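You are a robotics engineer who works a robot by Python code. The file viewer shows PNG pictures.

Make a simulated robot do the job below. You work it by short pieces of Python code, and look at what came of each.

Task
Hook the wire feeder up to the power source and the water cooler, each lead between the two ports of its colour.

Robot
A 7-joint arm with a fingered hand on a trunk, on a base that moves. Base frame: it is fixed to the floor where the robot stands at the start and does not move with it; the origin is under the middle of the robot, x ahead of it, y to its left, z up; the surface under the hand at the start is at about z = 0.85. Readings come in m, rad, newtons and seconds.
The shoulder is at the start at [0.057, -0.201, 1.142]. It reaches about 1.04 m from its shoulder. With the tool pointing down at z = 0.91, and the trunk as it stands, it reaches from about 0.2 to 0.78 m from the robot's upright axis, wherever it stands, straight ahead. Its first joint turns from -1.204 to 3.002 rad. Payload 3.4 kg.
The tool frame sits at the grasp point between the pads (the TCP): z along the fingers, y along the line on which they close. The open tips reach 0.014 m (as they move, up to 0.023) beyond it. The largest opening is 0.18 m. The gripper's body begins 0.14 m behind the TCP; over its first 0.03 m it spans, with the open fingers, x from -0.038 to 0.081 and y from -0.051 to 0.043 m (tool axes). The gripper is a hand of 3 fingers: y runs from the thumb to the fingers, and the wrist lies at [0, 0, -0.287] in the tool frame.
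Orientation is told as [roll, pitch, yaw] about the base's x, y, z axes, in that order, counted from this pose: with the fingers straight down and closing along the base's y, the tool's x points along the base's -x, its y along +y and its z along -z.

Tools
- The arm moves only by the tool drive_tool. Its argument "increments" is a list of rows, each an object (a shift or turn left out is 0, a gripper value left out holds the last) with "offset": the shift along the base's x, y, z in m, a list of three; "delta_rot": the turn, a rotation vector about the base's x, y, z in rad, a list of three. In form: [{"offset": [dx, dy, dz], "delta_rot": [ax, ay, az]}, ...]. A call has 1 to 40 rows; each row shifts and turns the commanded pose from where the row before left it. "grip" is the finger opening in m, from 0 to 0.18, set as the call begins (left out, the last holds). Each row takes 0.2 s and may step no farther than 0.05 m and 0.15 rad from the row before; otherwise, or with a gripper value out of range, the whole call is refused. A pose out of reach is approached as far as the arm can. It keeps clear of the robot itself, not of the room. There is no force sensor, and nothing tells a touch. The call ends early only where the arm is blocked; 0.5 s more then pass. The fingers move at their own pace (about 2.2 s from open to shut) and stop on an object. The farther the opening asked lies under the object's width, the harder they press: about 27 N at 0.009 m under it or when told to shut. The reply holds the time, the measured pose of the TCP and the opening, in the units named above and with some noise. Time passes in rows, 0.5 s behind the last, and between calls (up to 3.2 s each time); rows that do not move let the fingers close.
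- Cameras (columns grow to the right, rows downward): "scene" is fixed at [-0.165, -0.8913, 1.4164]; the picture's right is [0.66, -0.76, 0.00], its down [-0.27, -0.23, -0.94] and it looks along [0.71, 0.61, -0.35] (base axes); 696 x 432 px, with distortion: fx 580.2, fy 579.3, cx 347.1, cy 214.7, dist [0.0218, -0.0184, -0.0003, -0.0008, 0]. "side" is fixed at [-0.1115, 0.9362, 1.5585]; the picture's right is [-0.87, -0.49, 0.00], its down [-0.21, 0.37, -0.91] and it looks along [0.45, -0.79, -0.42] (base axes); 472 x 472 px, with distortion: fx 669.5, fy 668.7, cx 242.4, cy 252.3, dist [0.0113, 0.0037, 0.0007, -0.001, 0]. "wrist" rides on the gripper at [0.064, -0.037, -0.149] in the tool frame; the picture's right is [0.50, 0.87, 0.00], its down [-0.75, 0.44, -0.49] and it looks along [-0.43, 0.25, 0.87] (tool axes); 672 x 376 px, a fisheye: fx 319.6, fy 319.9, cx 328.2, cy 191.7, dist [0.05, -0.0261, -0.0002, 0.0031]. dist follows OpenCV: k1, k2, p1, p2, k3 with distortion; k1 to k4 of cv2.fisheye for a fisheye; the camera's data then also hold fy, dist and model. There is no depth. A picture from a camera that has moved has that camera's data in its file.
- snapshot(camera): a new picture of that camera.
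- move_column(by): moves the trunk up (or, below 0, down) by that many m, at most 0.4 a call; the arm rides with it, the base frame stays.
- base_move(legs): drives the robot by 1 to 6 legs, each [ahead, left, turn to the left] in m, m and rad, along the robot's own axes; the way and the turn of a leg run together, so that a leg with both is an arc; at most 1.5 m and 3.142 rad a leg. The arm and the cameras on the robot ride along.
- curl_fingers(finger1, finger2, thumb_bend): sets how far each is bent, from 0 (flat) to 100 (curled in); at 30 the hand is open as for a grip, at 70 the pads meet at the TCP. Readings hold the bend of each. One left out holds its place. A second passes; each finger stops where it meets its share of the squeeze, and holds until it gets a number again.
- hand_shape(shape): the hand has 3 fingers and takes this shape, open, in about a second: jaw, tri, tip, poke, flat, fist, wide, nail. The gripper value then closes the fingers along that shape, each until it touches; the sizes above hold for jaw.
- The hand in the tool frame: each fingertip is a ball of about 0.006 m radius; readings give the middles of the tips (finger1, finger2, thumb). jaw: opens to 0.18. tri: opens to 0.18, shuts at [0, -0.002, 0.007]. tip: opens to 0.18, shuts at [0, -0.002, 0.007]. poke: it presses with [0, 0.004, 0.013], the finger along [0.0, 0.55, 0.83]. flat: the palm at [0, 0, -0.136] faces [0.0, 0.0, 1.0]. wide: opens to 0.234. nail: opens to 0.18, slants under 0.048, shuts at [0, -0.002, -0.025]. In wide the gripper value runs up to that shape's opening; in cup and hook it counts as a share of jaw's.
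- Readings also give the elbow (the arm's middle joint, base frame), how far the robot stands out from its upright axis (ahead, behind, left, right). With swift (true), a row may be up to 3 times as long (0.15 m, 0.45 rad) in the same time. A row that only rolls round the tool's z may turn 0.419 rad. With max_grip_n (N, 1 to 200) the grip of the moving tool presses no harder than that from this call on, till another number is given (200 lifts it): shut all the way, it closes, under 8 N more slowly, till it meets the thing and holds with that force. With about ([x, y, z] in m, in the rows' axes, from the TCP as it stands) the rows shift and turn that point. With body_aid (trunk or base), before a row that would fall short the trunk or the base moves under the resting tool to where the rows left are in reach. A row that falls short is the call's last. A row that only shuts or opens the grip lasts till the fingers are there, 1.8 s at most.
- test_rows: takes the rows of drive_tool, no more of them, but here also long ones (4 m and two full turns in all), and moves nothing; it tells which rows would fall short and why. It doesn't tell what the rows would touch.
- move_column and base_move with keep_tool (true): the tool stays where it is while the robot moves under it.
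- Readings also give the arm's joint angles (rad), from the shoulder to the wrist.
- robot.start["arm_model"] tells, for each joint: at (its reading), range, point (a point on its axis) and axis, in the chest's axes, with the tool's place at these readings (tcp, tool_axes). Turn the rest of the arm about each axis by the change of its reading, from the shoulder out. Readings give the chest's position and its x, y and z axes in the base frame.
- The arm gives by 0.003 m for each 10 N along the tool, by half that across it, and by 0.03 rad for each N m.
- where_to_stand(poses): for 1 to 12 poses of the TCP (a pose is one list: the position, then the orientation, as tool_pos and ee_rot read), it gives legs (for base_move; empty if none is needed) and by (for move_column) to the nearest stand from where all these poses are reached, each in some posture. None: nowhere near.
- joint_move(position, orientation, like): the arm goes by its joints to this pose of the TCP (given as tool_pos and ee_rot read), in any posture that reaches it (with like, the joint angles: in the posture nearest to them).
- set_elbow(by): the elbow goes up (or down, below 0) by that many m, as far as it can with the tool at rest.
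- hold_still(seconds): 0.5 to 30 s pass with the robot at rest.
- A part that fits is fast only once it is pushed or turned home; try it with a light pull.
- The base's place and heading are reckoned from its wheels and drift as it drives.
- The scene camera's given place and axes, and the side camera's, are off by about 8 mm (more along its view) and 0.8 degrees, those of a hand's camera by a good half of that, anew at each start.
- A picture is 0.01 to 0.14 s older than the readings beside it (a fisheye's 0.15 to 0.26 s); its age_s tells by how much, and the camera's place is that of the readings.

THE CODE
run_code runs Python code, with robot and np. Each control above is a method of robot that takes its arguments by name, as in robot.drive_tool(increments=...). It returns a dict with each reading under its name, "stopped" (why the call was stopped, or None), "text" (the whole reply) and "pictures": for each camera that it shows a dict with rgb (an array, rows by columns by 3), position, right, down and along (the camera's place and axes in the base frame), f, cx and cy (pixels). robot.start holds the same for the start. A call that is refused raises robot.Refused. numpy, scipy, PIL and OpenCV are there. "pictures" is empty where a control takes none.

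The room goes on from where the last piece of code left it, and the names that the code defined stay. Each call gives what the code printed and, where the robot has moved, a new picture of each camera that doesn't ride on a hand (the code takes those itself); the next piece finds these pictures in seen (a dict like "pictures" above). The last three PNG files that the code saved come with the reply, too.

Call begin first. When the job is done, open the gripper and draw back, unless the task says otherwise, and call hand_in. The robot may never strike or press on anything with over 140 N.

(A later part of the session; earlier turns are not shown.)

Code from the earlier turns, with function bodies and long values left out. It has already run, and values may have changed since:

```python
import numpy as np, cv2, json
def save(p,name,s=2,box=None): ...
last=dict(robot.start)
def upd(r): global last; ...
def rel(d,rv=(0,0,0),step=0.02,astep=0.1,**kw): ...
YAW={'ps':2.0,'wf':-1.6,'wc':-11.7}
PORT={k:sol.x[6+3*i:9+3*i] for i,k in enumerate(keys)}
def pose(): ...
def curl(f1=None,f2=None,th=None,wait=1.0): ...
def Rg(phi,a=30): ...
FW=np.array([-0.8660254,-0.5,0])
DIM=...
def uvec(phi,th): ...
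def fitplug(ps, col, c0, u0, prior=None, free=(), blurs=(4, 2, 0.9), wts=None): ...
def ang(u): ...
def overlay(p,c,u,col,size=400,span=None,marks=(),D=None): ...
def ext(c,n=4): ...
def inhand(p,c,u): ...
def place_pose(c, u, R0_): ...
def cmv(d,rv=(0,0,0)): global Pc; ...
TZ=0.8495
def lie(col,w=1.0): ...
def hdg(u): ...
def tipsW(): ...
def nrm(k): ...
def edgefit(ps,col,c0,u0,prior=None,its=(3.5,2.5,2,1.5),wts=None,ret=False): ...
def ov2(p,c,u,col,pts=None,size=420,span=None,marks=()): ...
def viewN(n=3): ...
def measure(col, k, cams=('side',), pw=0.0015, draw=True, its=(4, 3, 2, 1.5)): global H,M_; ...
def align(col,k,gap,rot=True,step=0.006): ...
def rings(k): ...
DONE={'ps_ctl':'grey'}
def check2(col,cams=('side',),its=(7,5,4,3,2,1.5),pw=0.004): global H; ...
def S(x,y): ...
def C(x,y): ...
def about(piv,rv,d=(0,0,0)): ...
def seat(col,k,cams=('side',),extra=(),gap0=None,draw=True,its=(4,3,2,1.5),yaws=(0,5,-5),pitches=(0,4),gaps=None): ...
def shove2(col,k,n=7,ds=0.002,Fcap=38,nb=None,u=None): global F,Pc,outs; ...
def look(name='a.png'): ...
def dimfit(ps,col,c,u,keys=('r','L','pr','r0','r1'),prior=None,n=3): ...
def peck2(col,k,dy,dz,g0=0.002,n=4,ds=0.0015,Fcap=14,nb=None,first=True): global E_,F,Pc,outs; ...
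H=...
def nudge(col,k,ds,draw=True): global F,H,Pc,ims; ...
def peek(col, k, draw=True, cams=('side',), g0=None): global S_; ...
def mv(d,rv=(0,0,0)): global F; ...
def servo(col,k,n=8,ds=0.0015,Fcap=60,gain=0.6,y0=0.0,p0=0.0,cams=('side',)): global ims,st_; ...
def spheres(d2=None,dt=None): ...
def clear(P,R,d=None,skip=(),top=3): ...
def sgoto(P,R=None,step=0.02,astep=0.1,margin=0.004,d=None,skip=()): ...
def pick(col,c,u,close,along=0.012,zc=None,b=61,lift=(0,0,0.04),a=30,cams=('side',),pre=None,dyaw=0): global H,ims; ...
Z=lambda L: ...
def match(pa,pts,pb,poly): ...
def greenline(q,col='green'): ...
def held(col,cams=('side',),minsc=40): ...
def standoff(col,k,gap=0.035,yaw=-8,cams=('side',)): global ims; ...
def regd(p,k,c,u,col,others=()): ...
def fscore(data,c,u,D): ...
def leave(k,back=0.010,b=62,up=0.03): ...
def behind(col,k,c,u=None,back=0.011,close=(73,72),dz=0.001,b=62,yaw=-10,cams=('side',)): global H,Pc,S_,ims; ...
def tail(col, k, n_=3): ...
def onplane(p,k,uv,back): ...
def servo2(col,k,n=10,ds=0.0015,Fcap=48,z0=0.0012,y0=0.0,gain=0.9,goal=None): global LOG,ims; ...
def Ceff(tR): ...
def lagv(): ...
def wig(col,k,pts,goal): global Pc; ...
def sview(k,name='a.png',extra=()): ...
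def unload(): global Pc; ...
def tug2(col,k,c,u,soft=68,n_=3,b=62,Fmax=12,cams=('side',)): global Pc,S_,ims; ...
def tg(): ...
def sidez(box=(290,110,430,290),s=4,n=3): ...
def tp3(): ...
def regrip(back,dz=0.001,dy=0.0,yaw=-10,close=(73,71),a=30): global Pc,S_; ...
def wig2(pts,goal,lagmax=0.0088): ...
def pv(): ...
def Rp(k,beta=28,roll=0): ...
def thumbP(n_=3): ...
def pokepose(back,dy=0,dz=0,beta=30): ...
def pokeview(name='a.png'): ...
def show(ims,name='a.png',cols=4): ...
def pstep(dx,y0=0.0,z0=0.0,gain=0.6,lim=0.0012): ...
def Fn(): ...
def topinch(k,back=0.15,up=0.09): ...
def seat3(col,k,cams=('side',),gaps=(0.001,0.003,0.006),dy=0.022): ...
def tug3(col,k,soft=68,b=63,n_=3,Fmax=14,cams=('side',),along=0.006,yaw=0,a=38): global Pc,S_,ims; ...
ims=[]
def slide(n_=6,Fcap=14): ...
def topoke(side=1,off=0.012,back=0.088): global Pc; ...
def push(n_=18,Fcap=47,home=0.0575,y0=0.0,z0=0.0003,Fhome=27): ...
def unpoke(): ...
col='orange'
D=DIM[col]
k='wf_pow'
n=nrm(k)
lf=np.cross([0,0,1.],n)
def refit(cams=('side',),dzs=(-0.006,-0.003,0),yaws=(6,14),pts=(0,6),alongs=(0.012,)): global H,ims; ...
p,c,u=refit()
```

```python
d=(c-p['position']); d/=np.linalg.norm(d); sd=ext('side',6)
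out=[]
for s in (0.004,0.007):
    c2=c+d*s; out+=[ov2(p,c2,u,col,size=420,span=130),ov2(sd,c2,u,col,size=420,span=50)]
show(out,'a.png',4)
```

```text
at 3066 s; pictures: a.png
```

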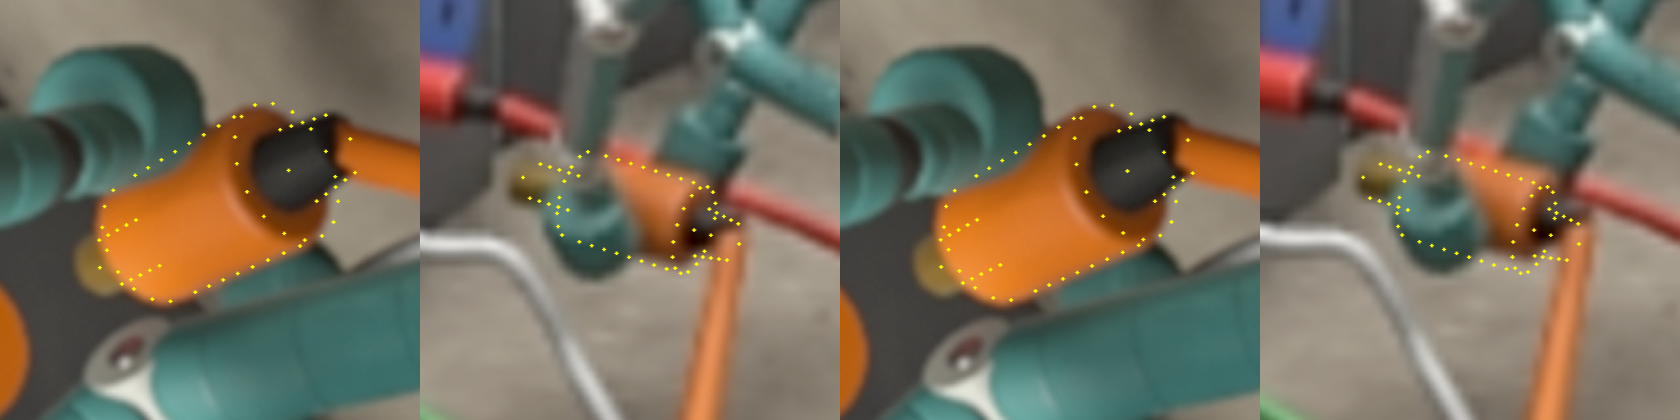

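```python
o=p['position']; tip=c+u*0.0543; dt=(tip-o)/np.linalg.norm(tip-o)
res=[]
for s0,s1 in ((0,0.006),(0.001,0.005),(0.002,0.006),(0.0,0.004)):
    c0=c+d*s0; t0=tip+dt*s1; u0=(t0-c0)/np.linalg.norm(t0-c0); c0=(c0+t0)/2-u0*0.02715
    c2,u2,data=edgefit([p,sd],col,c0,u0,prior=lambda c,u:np.r_[(c-c0)/0.002,(u-u0)/0.05],its=(2.5,2,1.5),ret=True); res.append((fscore(data,c2,u2,D),c2,u2,data)); print(ang(u0),res[-1][0],((c2-c)*1e3).round(1),ang(u2))
s_,c2,u2,data=max(res,key=lambda a:a[0]); show([ov2(d_[0],c2,u2,col,d_[1][d_[3]],size=600,span=130 if d_[0]['model']=='fisheye' else 50) for d_ in data],'a.png',3)
```

```text
[-0.7  0.8] 72 [ 1.4  0.  -0.2] [-1.2  2.7]
[-1.2  2. ] 72 [ 1.5  0.1 -0.4] [-1.2  3. ]
[-1.3  2.2] 74 [ 1.7  0.2 -0.6] [-1.2  3. ]
[-1.2  1.9] 74 [ 0.9 -0.1  0.1] [-1.2  2.8]
at 3066 s; pictures: a.png
```

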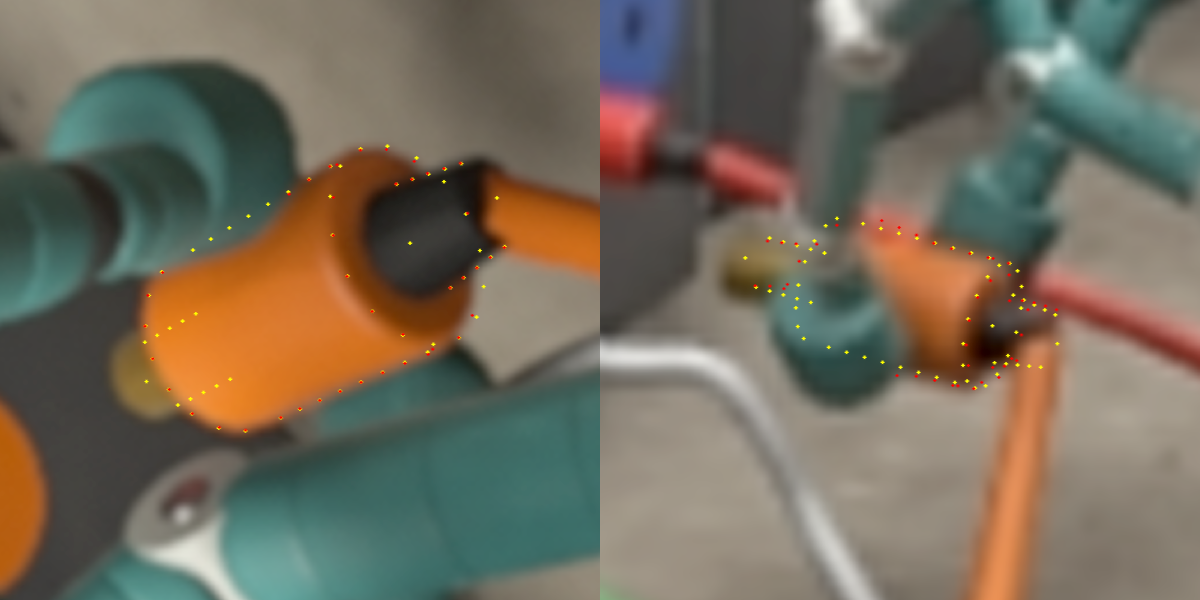

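```python
c0=c+d*0.002; t0=tip+dt*0.007; u0=(t0-c0)/np.linalg.norm(t0-c0); c0=(c0+t0)/2-u0*0.02715; H=inhand(p,c0,u0); print(H,ang(u0))
P_,R_=place_pose(PORT[k]-n*(D['L']+D['pL']+0.022),n,Rg(YAW['wf']-10,30)); print(np.degrees(np.arccos(-R_[2,2])),clear(P_,R_),clear(P_+n*0.033,R_))
sgoto(P_,R_,step=0.008,astep=0.06); ims=[]; measure(col,k); measure(col,k); show([cv2.resize(i,(600,600)) for i in ims[-2:]],'a.png',2); print(tg())
save(ext('side',6),'b.png',14,(235,210,295,250))
```

```text
(array([0.0038, 0.0084, 0.0039]), array([-0.8496, -0.248 ,  0.4655])) [-1.   1.6]
28.496571532050233 [(0.0226, 'thc', 'wf_ret'), (0.0283, 'thk', 'wf_ret'), (0.0322, 'f2k', 'wf')] [(-0.0008, 'f2k', 'wf'), (0.0024, 'f2c', 'wf'), (0.0049, 'f2m', 'wf')]
gap 24.1 dy 0.7 dz 1.6 yaw -0.0 pitch 2.0 | hand [5.1 8.6 2.5] off [-0.5  1.5 -0.2] [([2.0, 1.1], 33), ([-0.4, 0.2], 2)]
gap 23.9 dy 0.9 dz 2.0 yaw -0.0 pitch 2.4 | hand [5.1 8.7 2.7] off [-0.6  1.4 -0.4] [([2.0, 0.8], 33), ([-0.4, 0.2], 2)]
(np.float64(33.2), [[-13, 20, 9], [0, -11, 8]])
at 3069 s; pictures: scene, side, a.png, b.png
```

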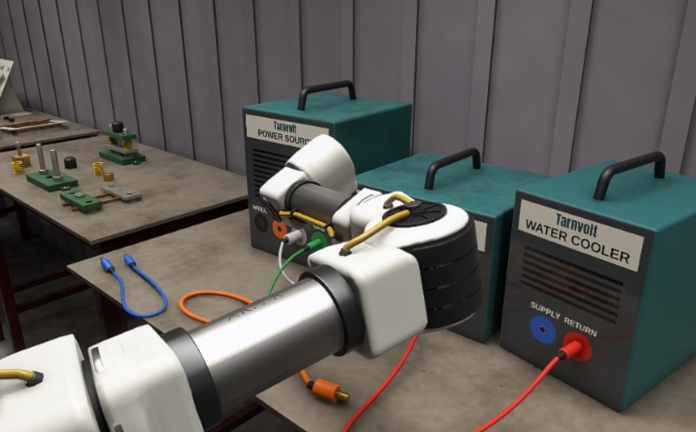

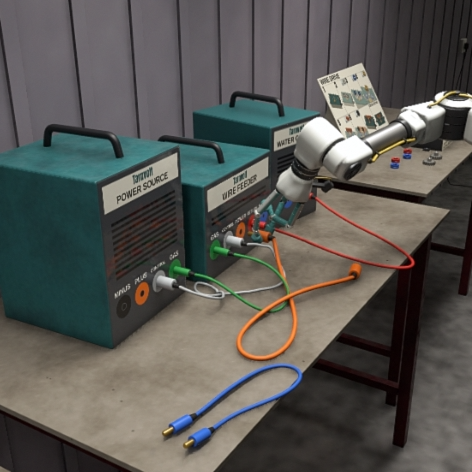

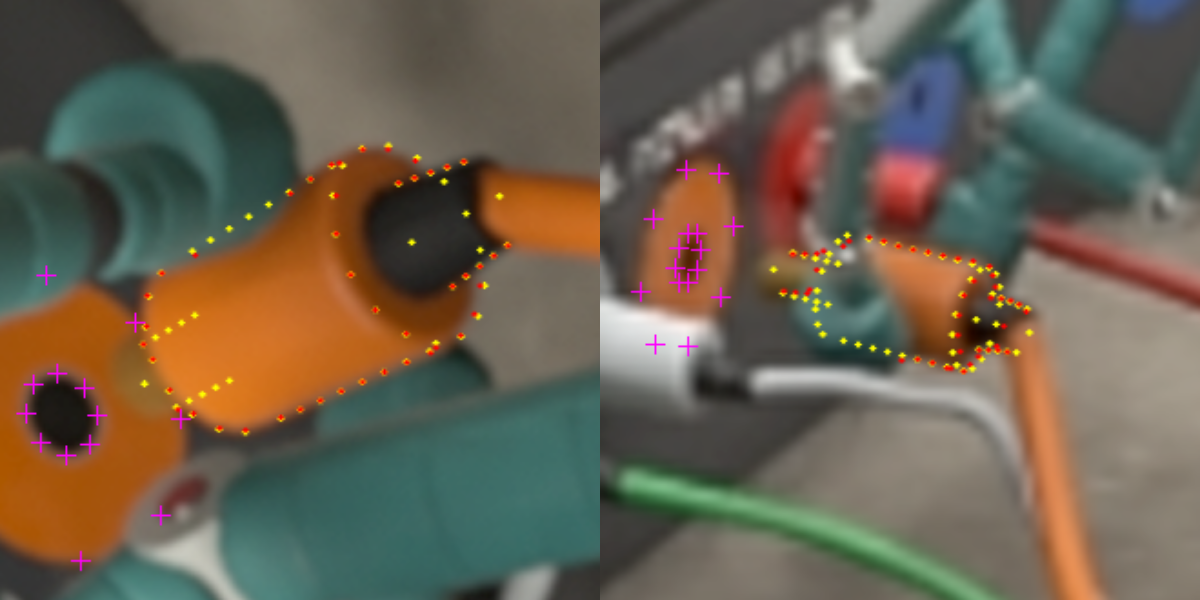

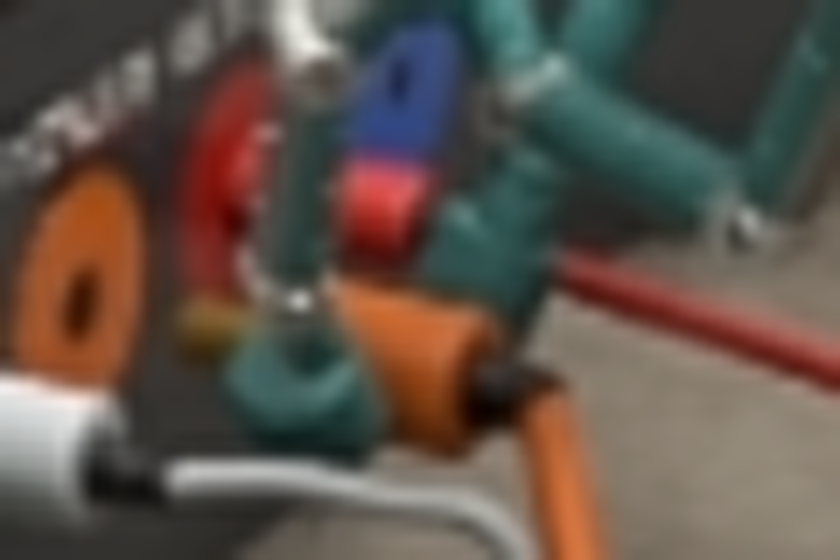

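```python
align(col,k,0.012); measure(col,k); align(col,k,0.006); measure(col,k); measure(col,k); show(ims[-2:],'b.png',2); print(clear(*pose()))
peck2(col,k,0,0.0006,g0=0.004,n=6,Fcap=14); print(clear(*pose()))
```

```text
gap 12.4 dy 0.6 dz 0.8 yaw -0.6 pitch 1.1 | hand [5.7 8.8 2.3] off [-0.1 -0.  -0.2] [([0.2, -0.2], 26), ([-0.3, 0.1], 0)]
gap 5.6 dy -1.7 dz 1.3 yaw -1.2 pitch 2.2 | hand [5.6 9.3 2.9] off [0.2 0.7 0.5] [([0.2, 1.3], 14), ([-0.3, 0.1], 0)]
gap 5.6 dy -1.7 dz 1.7 yaw -1.4 pitch 2.7 | hand [5.7 9.4 3. ] off [0.2 0.5 0.4] [([0.1, 1.0], 13), ([-0.3, 0.1], 0)]
[(0.0092, 'f2k', 'wf'), (0.0136, 'f2m', 'wf'), (0.014, 'f2c', 'wf')]
cmd 0.0 moved -0.1 F [ 0. -0.  0.] [[-13, 20, 9], [0, -11, 8]] ([-0.0, 1.2], 14)
cmd 1.5 moved 1.4 F [ 1.  2. -1.] [[-13, 20, 9], [0, -11, 8]] ([-0.4, 0.6], -13)
cmd 3.0 moved 2.0 F [ 6. -1. -1.] [[-13, 20, 9], [0, -11, 8]] ([1.5, 1.4], 14)
cmd 4.5 moved 4.3 F [ 2. -4.  3.] [[-13, 20, 9], [0, -11, 8]] ([2.5, -0.1], -15)
cmd 6.0 moved 6.4 F [-4. -3. -5.] [[-13, 20, 9], [0, -11, 8]] ([-0.3, 0.9], -16)
cmd 7.5 moved 7.1 F [ 3. -9.  2.] [[-13, 20, 9], [0, -10, 8]] ([2.5, 1.9], -16)
cmd 9.0 moved 7.4 F [ 8. -4. -3.] [[-13, 20, 9], [0, -10, 8]] ([1.6, 1.3], -15)
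[(0.0002, 'f2k', 'wf'), (0.0045, 'f2m', 'wf'), (0.0048, 'f2u', 'wf')]
at 3081 s; pictures: scene, side, b.png, a.png
```

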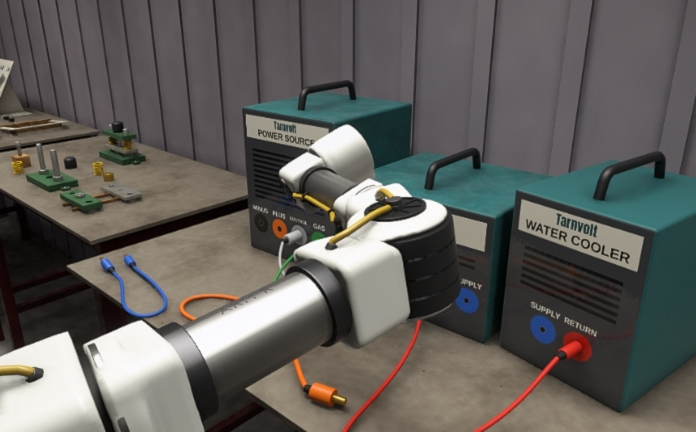

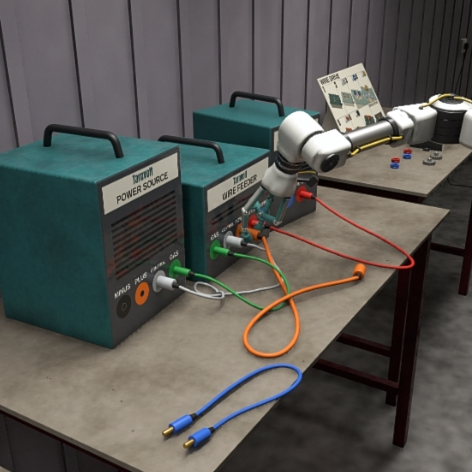

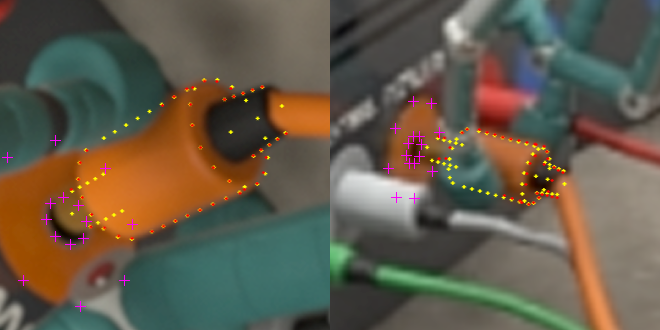

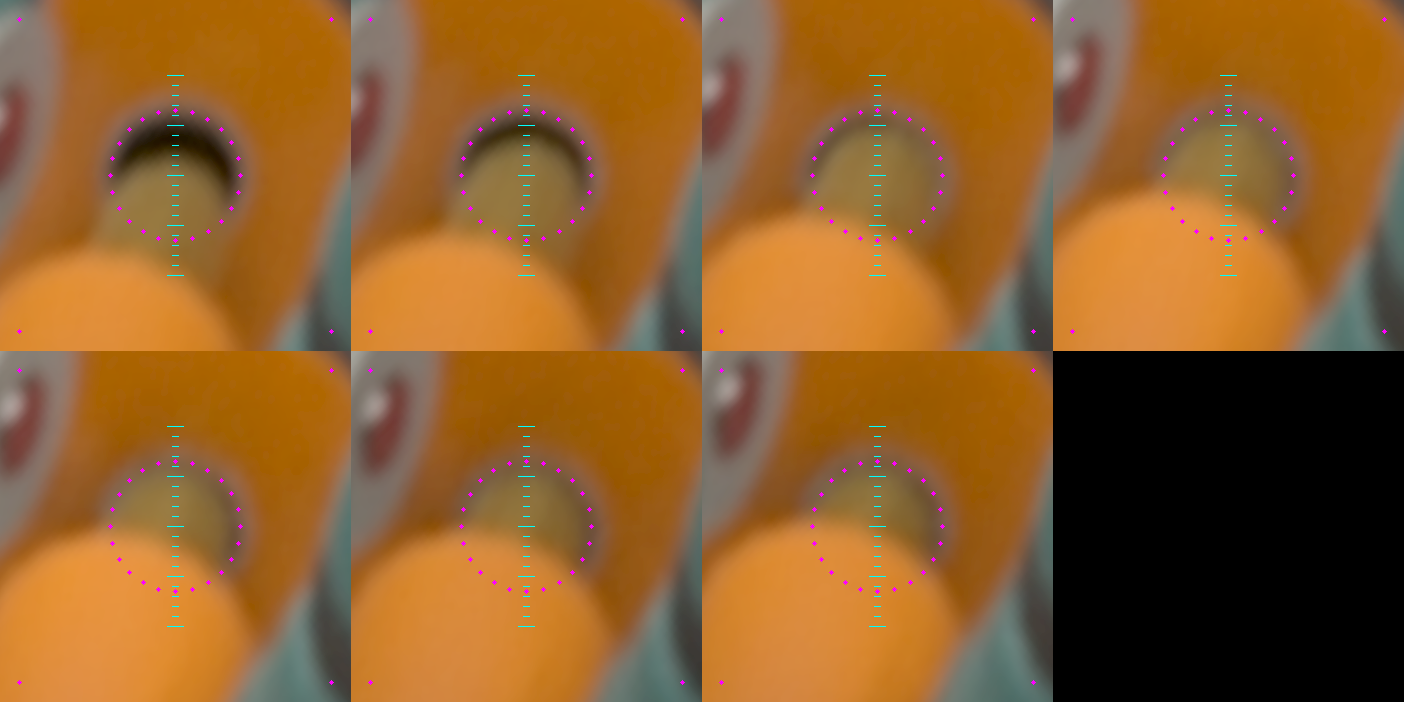

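```python
ims=[]
for i in range(3):
    about(tipsW()[1:].mean(0),-lf*np.radians(3.5),d=n*0.0005); upd(robot.hold_still(seconds=0.5)); print(tp3(),clear(*pose(),top=2),(lagv()*1e3).round(1))
p=viewN(2); tm=tipsW()[1:].mean(0); c0=tm-n*0.013; c0[2]=PORT[k][2]; H=inhand(p,c0,n); measure(col,k,pw=0.003); show([cv2.resize(i,(600,600)) for i in ims],'a.png',2)
```

```text
[[35.4, 18.7, -3.2], [38.0, -14.6, 0.2]] [(0.0014, 'f2k', 'wf'), (0.0048, 'f2c', 'wf')] [ 1.4 -0.3 -0.4]
[[34.9, 17.0, -4.0], [37.2, -15.3, -0.6]] [(0.0043, 'f2k', 'wf'), (0.0061, 'f2c', 'wf')] [1.  0.4 0.2]
[[34.2, 17.6, -3.2], [36.7, -14.7, 0.1]] [(0.0068, 'f2k', 'wf'), (0.0071, 'f2c', 'wf')] [ 0.9 -0.1 -0.5]
gap -3.7 dy 1.0 dz -0.3 yaw 0.5 pitch -0.1 | hand [ 5.4  8.6 -1.5] off [0.1 1.1 0.7] [([0.5, 2.0], -17), ([-0.3, 0.1], 0)]
at 3085 s; pictures: scene, side, a.png
```

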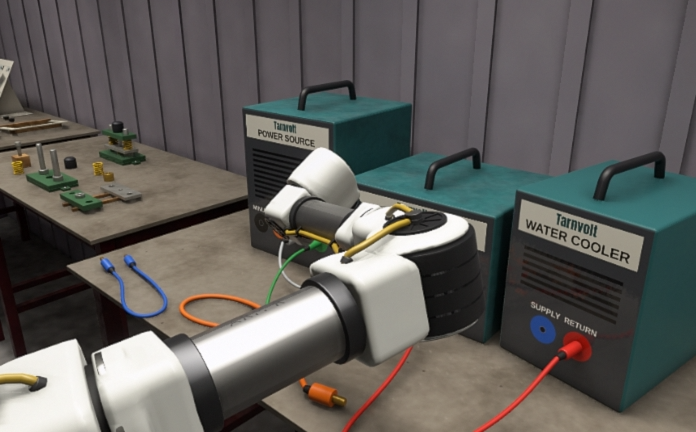

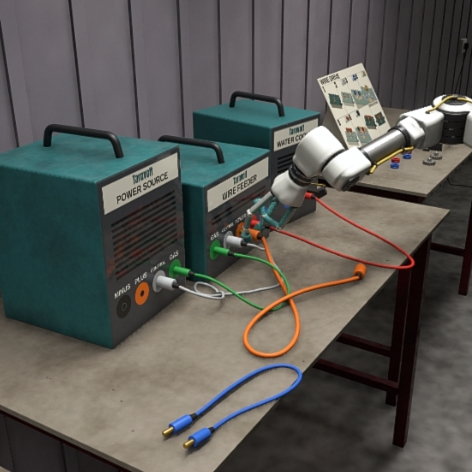

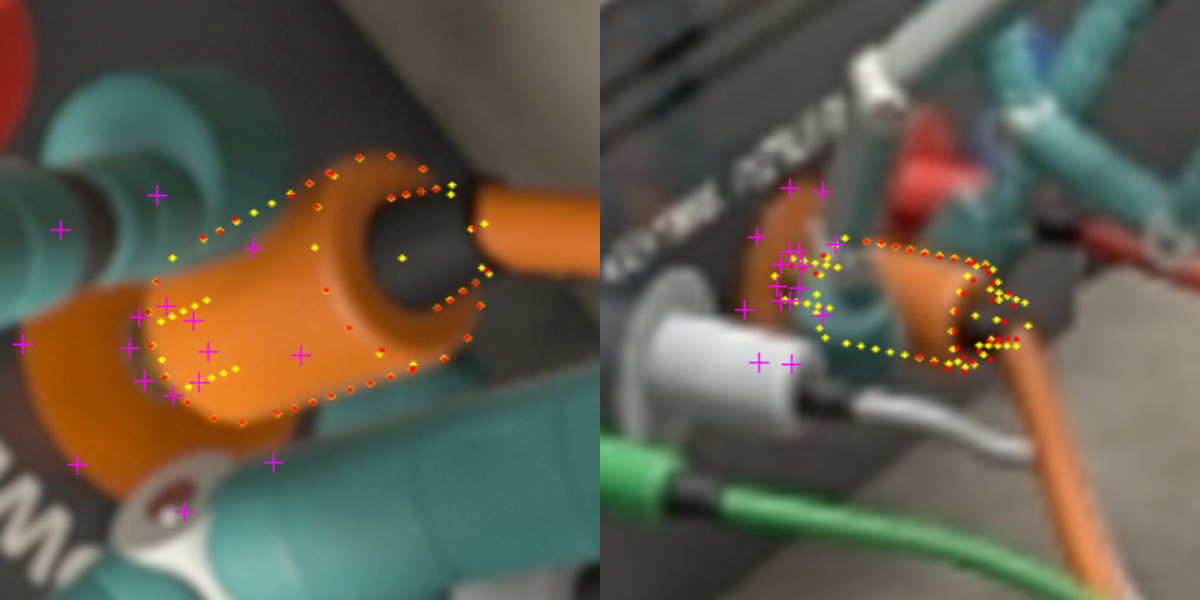

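```python
about(tipsW()[1:].mean(0),-lf*np.radians(3.5),d=n*0.001+np.array([0,0,0.0007])); upd(robot.hold_still(seconds=0.5)); print(tp3(),clear(*pose(),top=2))
slide(5); ims=[]; measure(col,k,pw=0.003); show([cv2.resize(i,(600,600)) for i in ims],'a.png',2)
```

```text
[[34.1, 16.5, -4.7], [36.4, -14.8, -0.8]] [(0.0085, 'f2c', 'wf'), (0.0097, 'f2k', 'wf')]
d [ 0.6 -0.  -0.2] F [19.  7. 13.] [[-11, 21, 9], [-1, -9, 8]] [[33.6, 16.5, -4.9], [35.9, -14.9, -1.0]] [(0.008, 'f2c', 'wf')]
gap -5.5 dy 0.3 dz 1.4 yaw -1.5 pitch 4.5 | hand [ 5.4 10.4  0.3] off [-0.7  0.3 -1.1] [([1.8, -1.0], -18), ([-0.3, 0.1], 0)]
at 3088 s; pictures: scene, side, a.png
```

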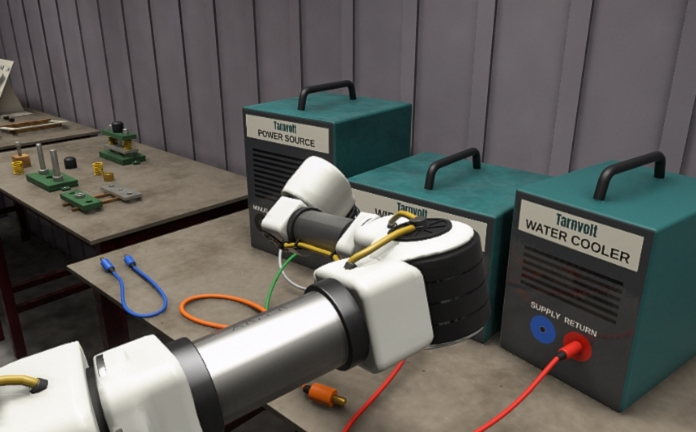

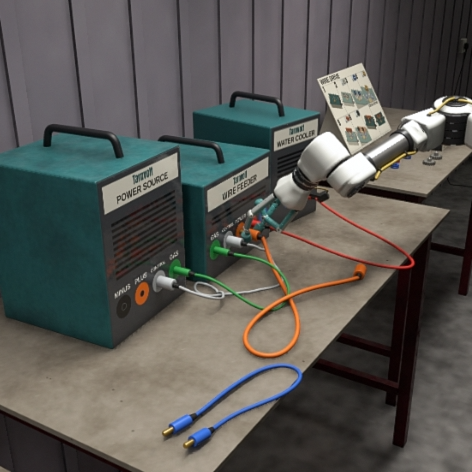

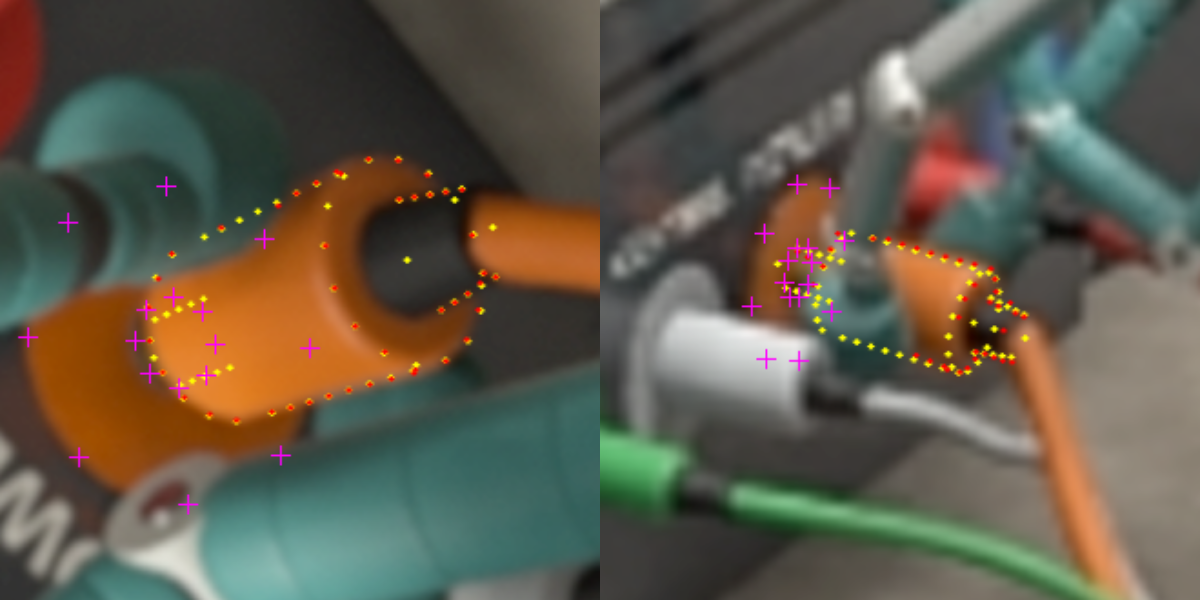

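```python
mv(np.array([0,0,0.002])-n*0.001); print(tp3()); mv(np.array([0,0,0.0008])); print(tp3())
slide(4); ims=[]; measure(col,k,pw=0.003); show([cv2.resize(i,(600,600)) for i in ims],'a.png',2)
```

```text
d [-0.5 -0.5  3.2] F [14. 10.  7.] [[-11, 21, 9], [-1, -9, 8]] [[34.1, 15.9, -1.6], [36.4, -15.4, 2.1]]
d [ 0.  -0.1  0.3] F [15. 11.  9.] [[-11, 21, 9], [-1, -9, 8]] [[34.0, 15.8, -1.3], [36.3, -15.5, 2.4]]
d [ 0.2  0.2 -0.1] F [22. 10. 12.] [[-11, 21, 9], [-1, -9, 8]] [[33.8, 16.1, -1.4], [36.1, -15.3, 2.3]] [(0.0082, 'f2c', 'wf')]
gap -5.2 dy 0.6 dz 1.9 yaw -2.3 pitch 2.7 | hand [ 4.6 10.6  0.7] off [ 0.2 -0.8  0. ] [([-0.9, -0.7], -20), ([-0.3, 0.1], 0)]
at 3091 s; pictures: scene, side, a.png
```

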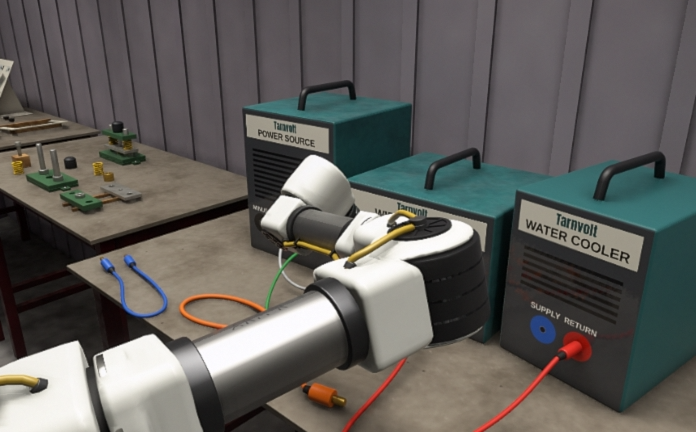

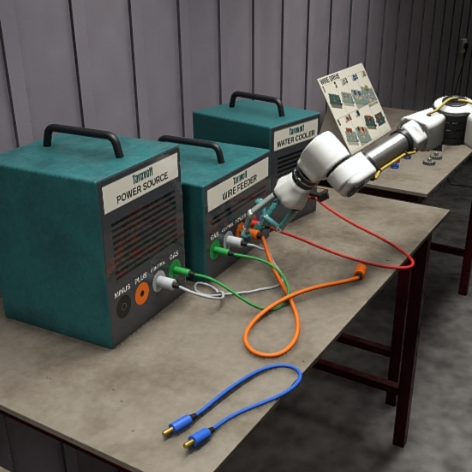

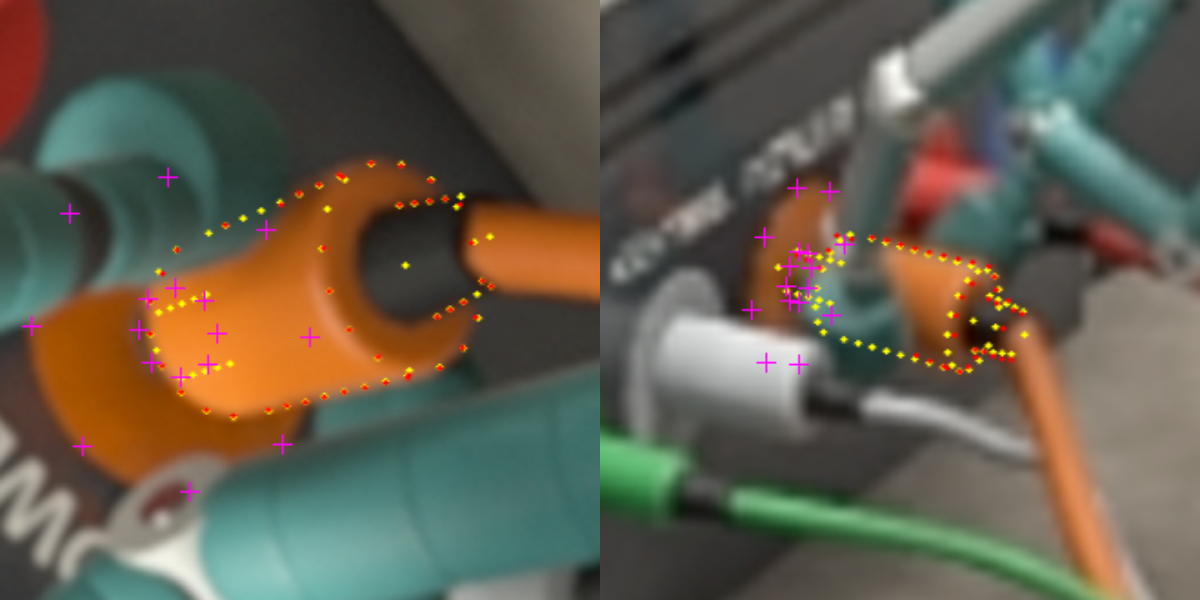

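```python
print(clear(*pose(),top=8)); print(last['joint angles'],[j['range'] for j in robot.start['arm_model']['joints']] if 'joints' in robot.start['arm_model'] else robot.start['arm_model'])
save(ext('side',8),'b.png',12,(225,175,315,255)); p=viewN(2); save(p,'a.png',1.8)
```

```text
[(0.0082, 'f2c', 'wf'), (0.0094, 'f2k', 'wf'), (0.0193, 'thc', 'wf_ret'), (0.02, 'f2m', 'wf'), (0.021, 'thk', 'wf_ret'), (0.0266, 'f2u', 'wf'), (0.0282, 'thc', 'wf'), (0.0338, 'f2c', 'wf_ret')]
[1.833, 0.382, -1.812, 1.663, 0.99, -1.325, -0.469] {'at': [2.2705, 0.50876, -1.47655, 1.57848, -1.04057, 1.91812, 2.75902], 'range': [[-1.15192, 2.96706], [-0.40143, 2.56563], [-2.56563, 2.56563], [0.03491, 2.51327], [-2.86234, 2.86234], [-2.00713, 2.00713], [-3.00197, 3.00197]], 'point': [[0.0158, -0.1224, 0.0006], [0.0158, -0.1973, 0.0009], [0.0926, -0.2533, 0.0662], [0.2819, -0.3562, 0.2311], [0.338, -0.2722, 0.2924], [0.3504, -0.0363, 0.3756], [0.3576, -0.0366, 0.3211]], 'axis': [[-0.0004, -1.0, 0.0032], [0.6468, -0.0027, -0.7627], [0.6659, -0.4856, 0.5664], [-0.6789, -0.0795, 0.7299], [0.3043, 0.8743, 0.3782], [-0.9198, 0.3729, -0.122], [0.1293, -0.0054, -0.9916]], 'slides': [False, False, False, False, False, False, False], 'tcp': [0.3876, -0.0378, 0.0908], 'tool_axes': [[-0.9916, -0.0004, -0.1293], [0.0003, 1.0, -0.0054], [0.1293, -0.0054, -0.9916]]}
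at 3092 s; pictures: scene, side, b.png, a.png
```

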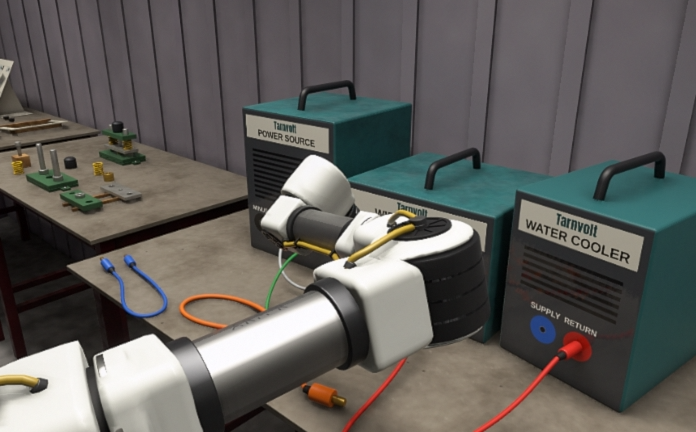

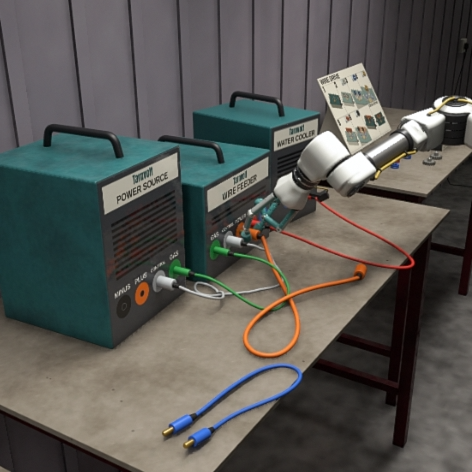

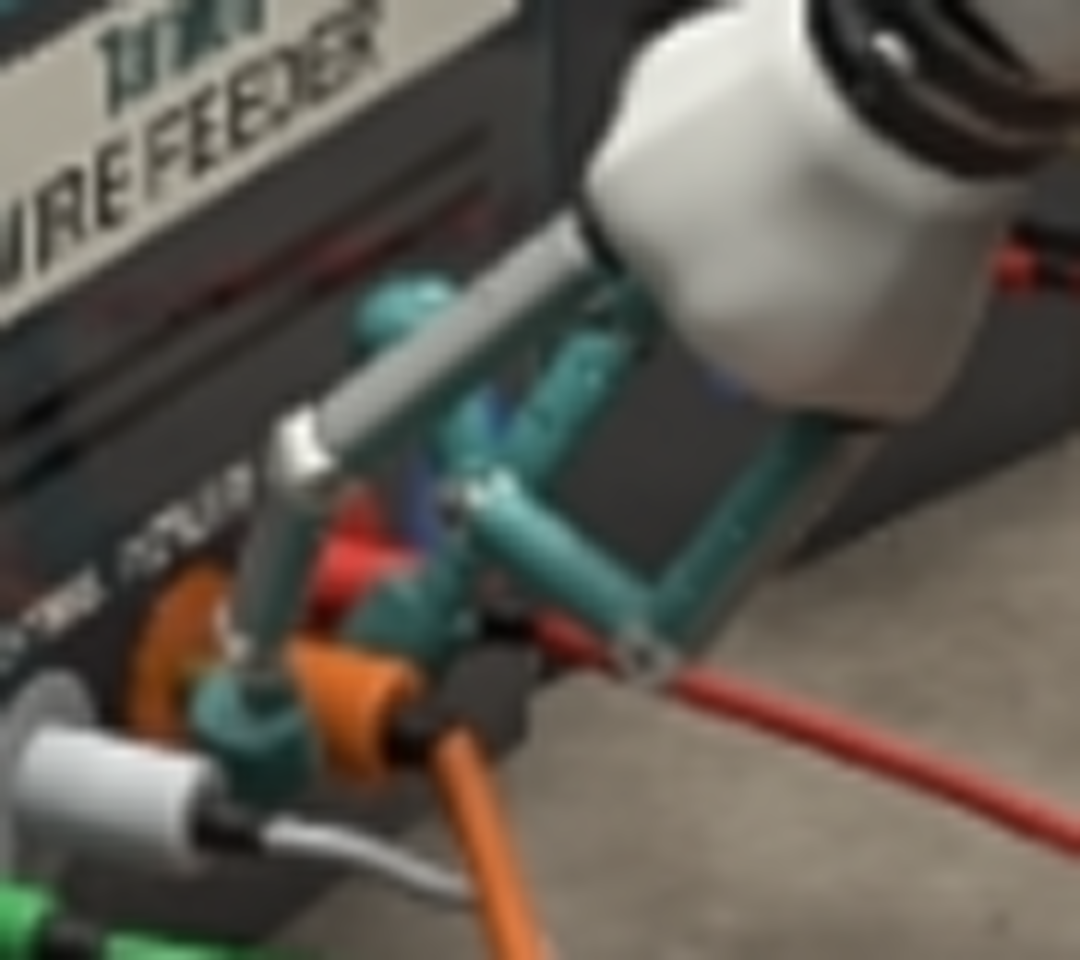

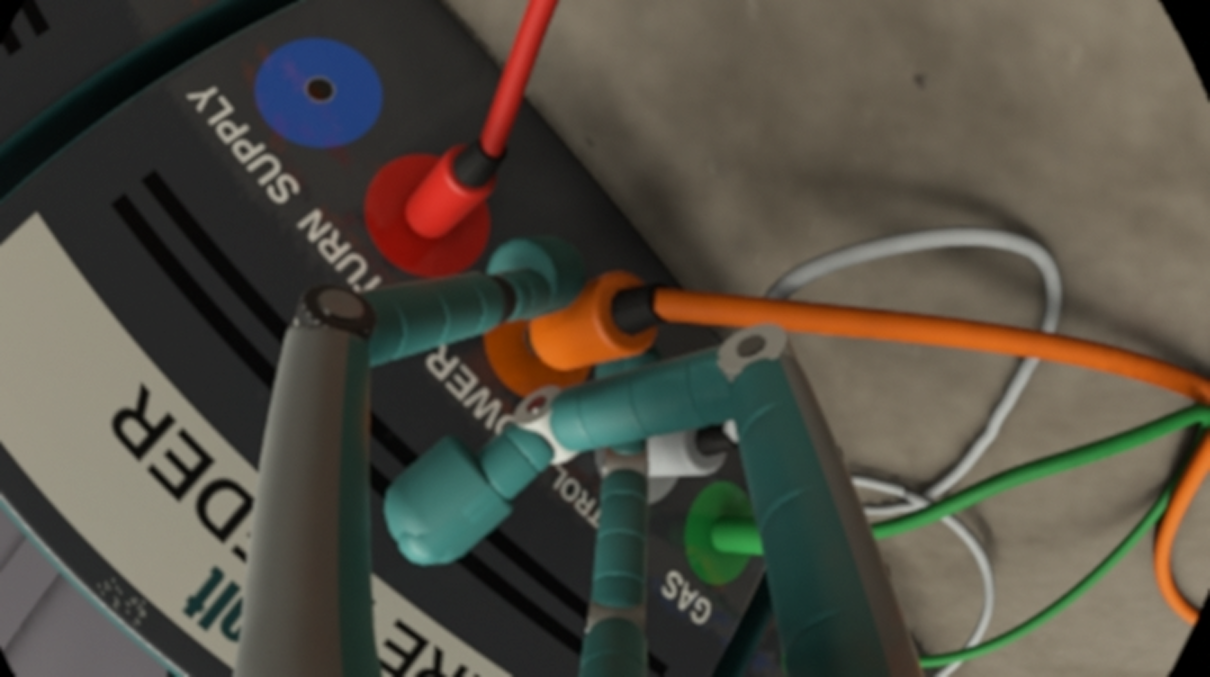

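```python
def wig3(pts,lagmax=0.004):
    nn=nrm(k); lf=np.cross([0,0,1.],nn)
    for dx,dy,dz in pts:
        l=lagv()@nn
        if l+dx>lagmax: dx=max(lagmax-l,-0.001)
        cmv(nn*dx+lf*dy+np.array([0,0,dz])); upd(robot.hold_still(seconds=0.5)); L=lagv(); T=tp3(); cl=clear(*pose(),top=1)[0]
        print('lag',(np.array([L@nn,L@lf,L[2]])*1e3).round(1),tg()[1],T,'mid',np.mean(T,0).round(1),cl)
        if cl[0]<0.0025: break
wig3([(0,-0.0015,0),(0.0005,-0.0015,0),(0.001,0,0.001),(0.001,0.001,0)])
ims=[]; measure(col,k,pw=0.003); show([cv2.resize(i,(600,600)) for i in ims],'a.png',2)
```

```text
lag [ 2.5 -0.5  2.2] [[-11, 22, 8], [-1, -9, 8]] [[33.0, 17.4, -1.8], [34.9, -14.9, 1.5]] mid [34.   1.2 -0.2] (0.0064, 'f2c', 'wf')
lag [ 2.8 -1.2  2.6] [[-11, 22, 10], [-1, -9, 8]] [[32.9, 16.9, -3.5], [34.8, -15.7, 1.1]] mid [33.8  0.6 -1.2] (0.006, 'f2c', 'wf')
lag [ 2.2 -1.9 -0.1] [[-11, 22, 10], [-1, -9, 8]] [[31.3, 17.7, 0.3], [33.2, -14.9, 4.8]] mid [32.2  1.4  2.6] (0.0044, 'f2c', 'wf')
lag [3.4 0.6 1.5] [[-11, 22, 10], [-1, -9, 8]] [[31.5, 16.1, -1.4], [33.4, -16.5, 3.2]] mid [32.4 -0.2  0.9] (0.0045, 'f2c', 'wf')
gap -8.2 dy 0.3 dz 1.5 yaw 0.2 pitch 0.3 | hand [ 5.  10.4  0.3] off [-0.6  0.4 -0.8] [([1.4, -0.5], -19), ([-0.3, 0.1], 0)]
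at 3097 s; pictures: scene, side, a.png
```

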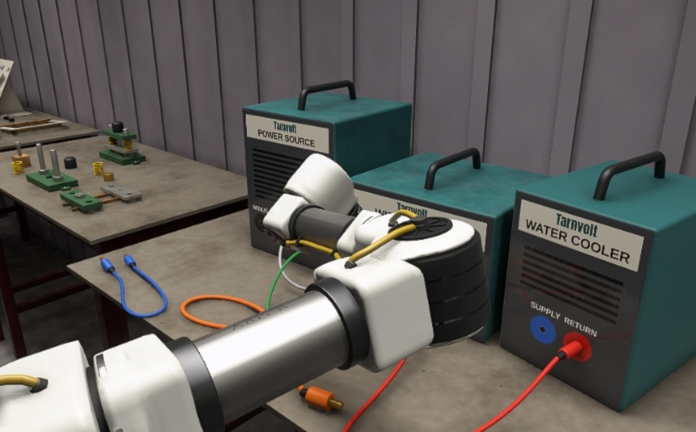

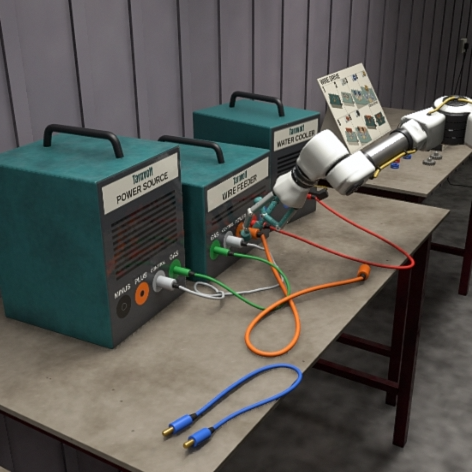

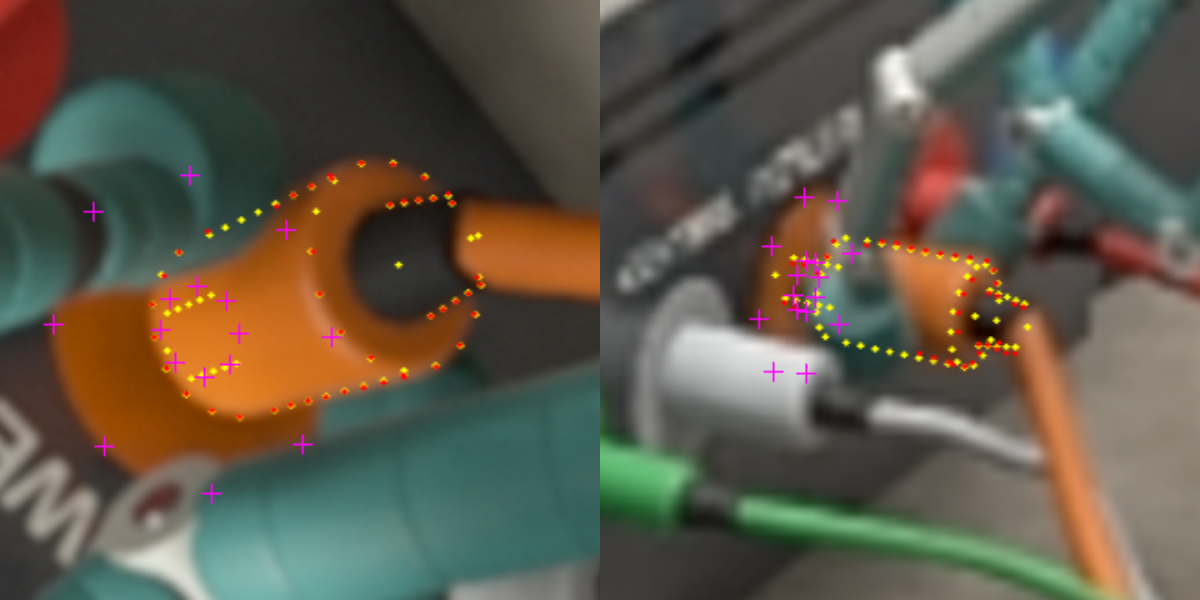

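```python
wig3([(0.001,-0.0005,0),(0.0008,0,0.0003)],lagmax=0.0045)
ims=[]; measure(col,k,pw=0.003)
unload(); bd=last['bend']; print(bd,clear(*pose(),top=2))
curl(None,62,65,wait=0.5); print(tp3(),clear(*pose(),top=2)); rel(-n*0.006+[0,0,0.002],step=0.003); curl(None,61,62,wait=0.5); rel(-n*0.004+[0,0,0.035],step=0.006)
c,u,g=seat(col,k,gap0=0.009)
```

```text
lag [4.4 0.2 1.5] [[-11, 22, 10], [-1, -9, 8]] [[31.5, 16.1, -1.4], [33.4, -16.5, 3.2]] mid [32.4 -0.2  0.9] (0.0045, 'f2c', 'wf')
lag [2.4 0.6 1.9] [[-11, 22, 10], [-1, -9, 8]] [[29.3, 15.7, -1.5], [31.3, -16.9, 3.1]] mid [30.3 -0.6  0.8] (0.0025, 'f2c', 'wf')
gap -9.9 dy 0.3 dz 1.5 yaw 0.5 pitch 0.6 | hand [ 5.2 10.3  0.1] off [-0.3  0.1 -0.5] [([0.8, -0.4], -19), ([-0.3, 0.1], 0)]
[100.0, 64.0, 69.0] [(0.002, 'f2c', 'wf'), (0.0032, 'f2k', 'wf')]
[[30.3, 16.0, 2.6], [30.9, -24.4, 6.9]] [(0.0037, 'f2c', 'wf'), (0.0051, 'f2k', 'wf')]
wf_pow body to face 10.4 mm, yaw 1.7 pitch 5.7 score 87 [(35, np.float64(48.0)), (85, np.float64(10.2)), (78, np.float64(11.7)), (87, np.float64(10.4)), (68, np.float64(10.8)), (78, np.float64(11.9))] [([0.5, -0.6], 18), ([-0.3, 0.1], 0)]
at 3108 s; pictures: scene, side, a.png
```

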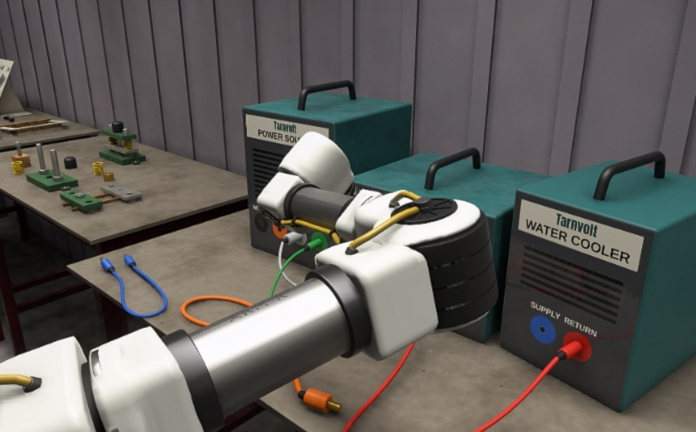

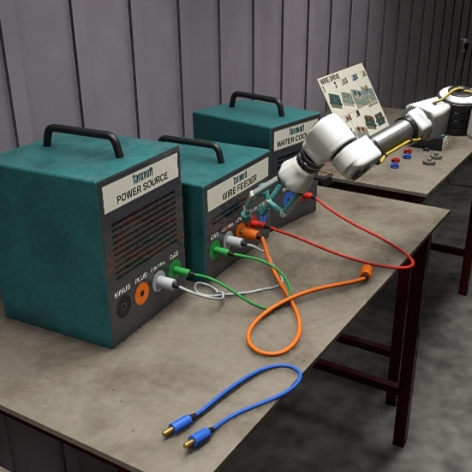

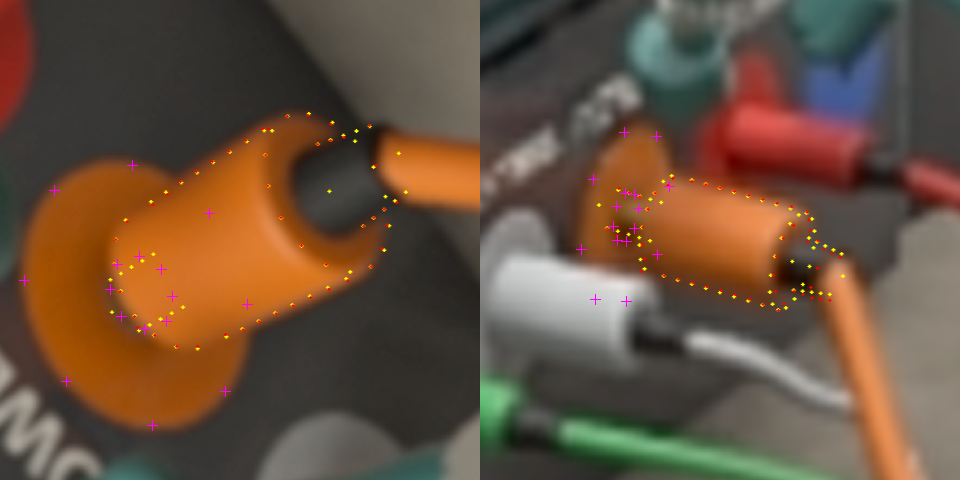

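```python
topoke(side=-1,off=0.008,back=0.088)
for dx,y0 in ((0.004,-0.003),(0.004,-0.001),(0.003,-0.0005),(0.003,-0.0005)):
    t,L=pstep(dx,y0,-0.003,gain=0.8,lim=0.003)
p=pokeview('b.png')
```

```text
every row is in reach
[0.1946, -0.7101, 1.0909]
[89.4 -6.9  2.1] [0.1859, -0.7066, 1.0573]
thumb [85.7 -4.1 -2.7] lag [0.3 0.2 1.8] [-0.1 -0.2  7.3]
thumb [81.3 -3.1 -4.4] lag [-0.1  1.7  3.2] [-0.1 -0.2  7.3]
thumb [78.6  0.6 -1.9] lag [0.1 0.1 1.8] [-0.1 -0.2  7.3]
thumb [75.6  0.  -0.6] lag [ 0.2 -0.2 -0.3] [-0.1 -0.2  7.3]
at 3126 s; pictures: scene, side, b.png
```

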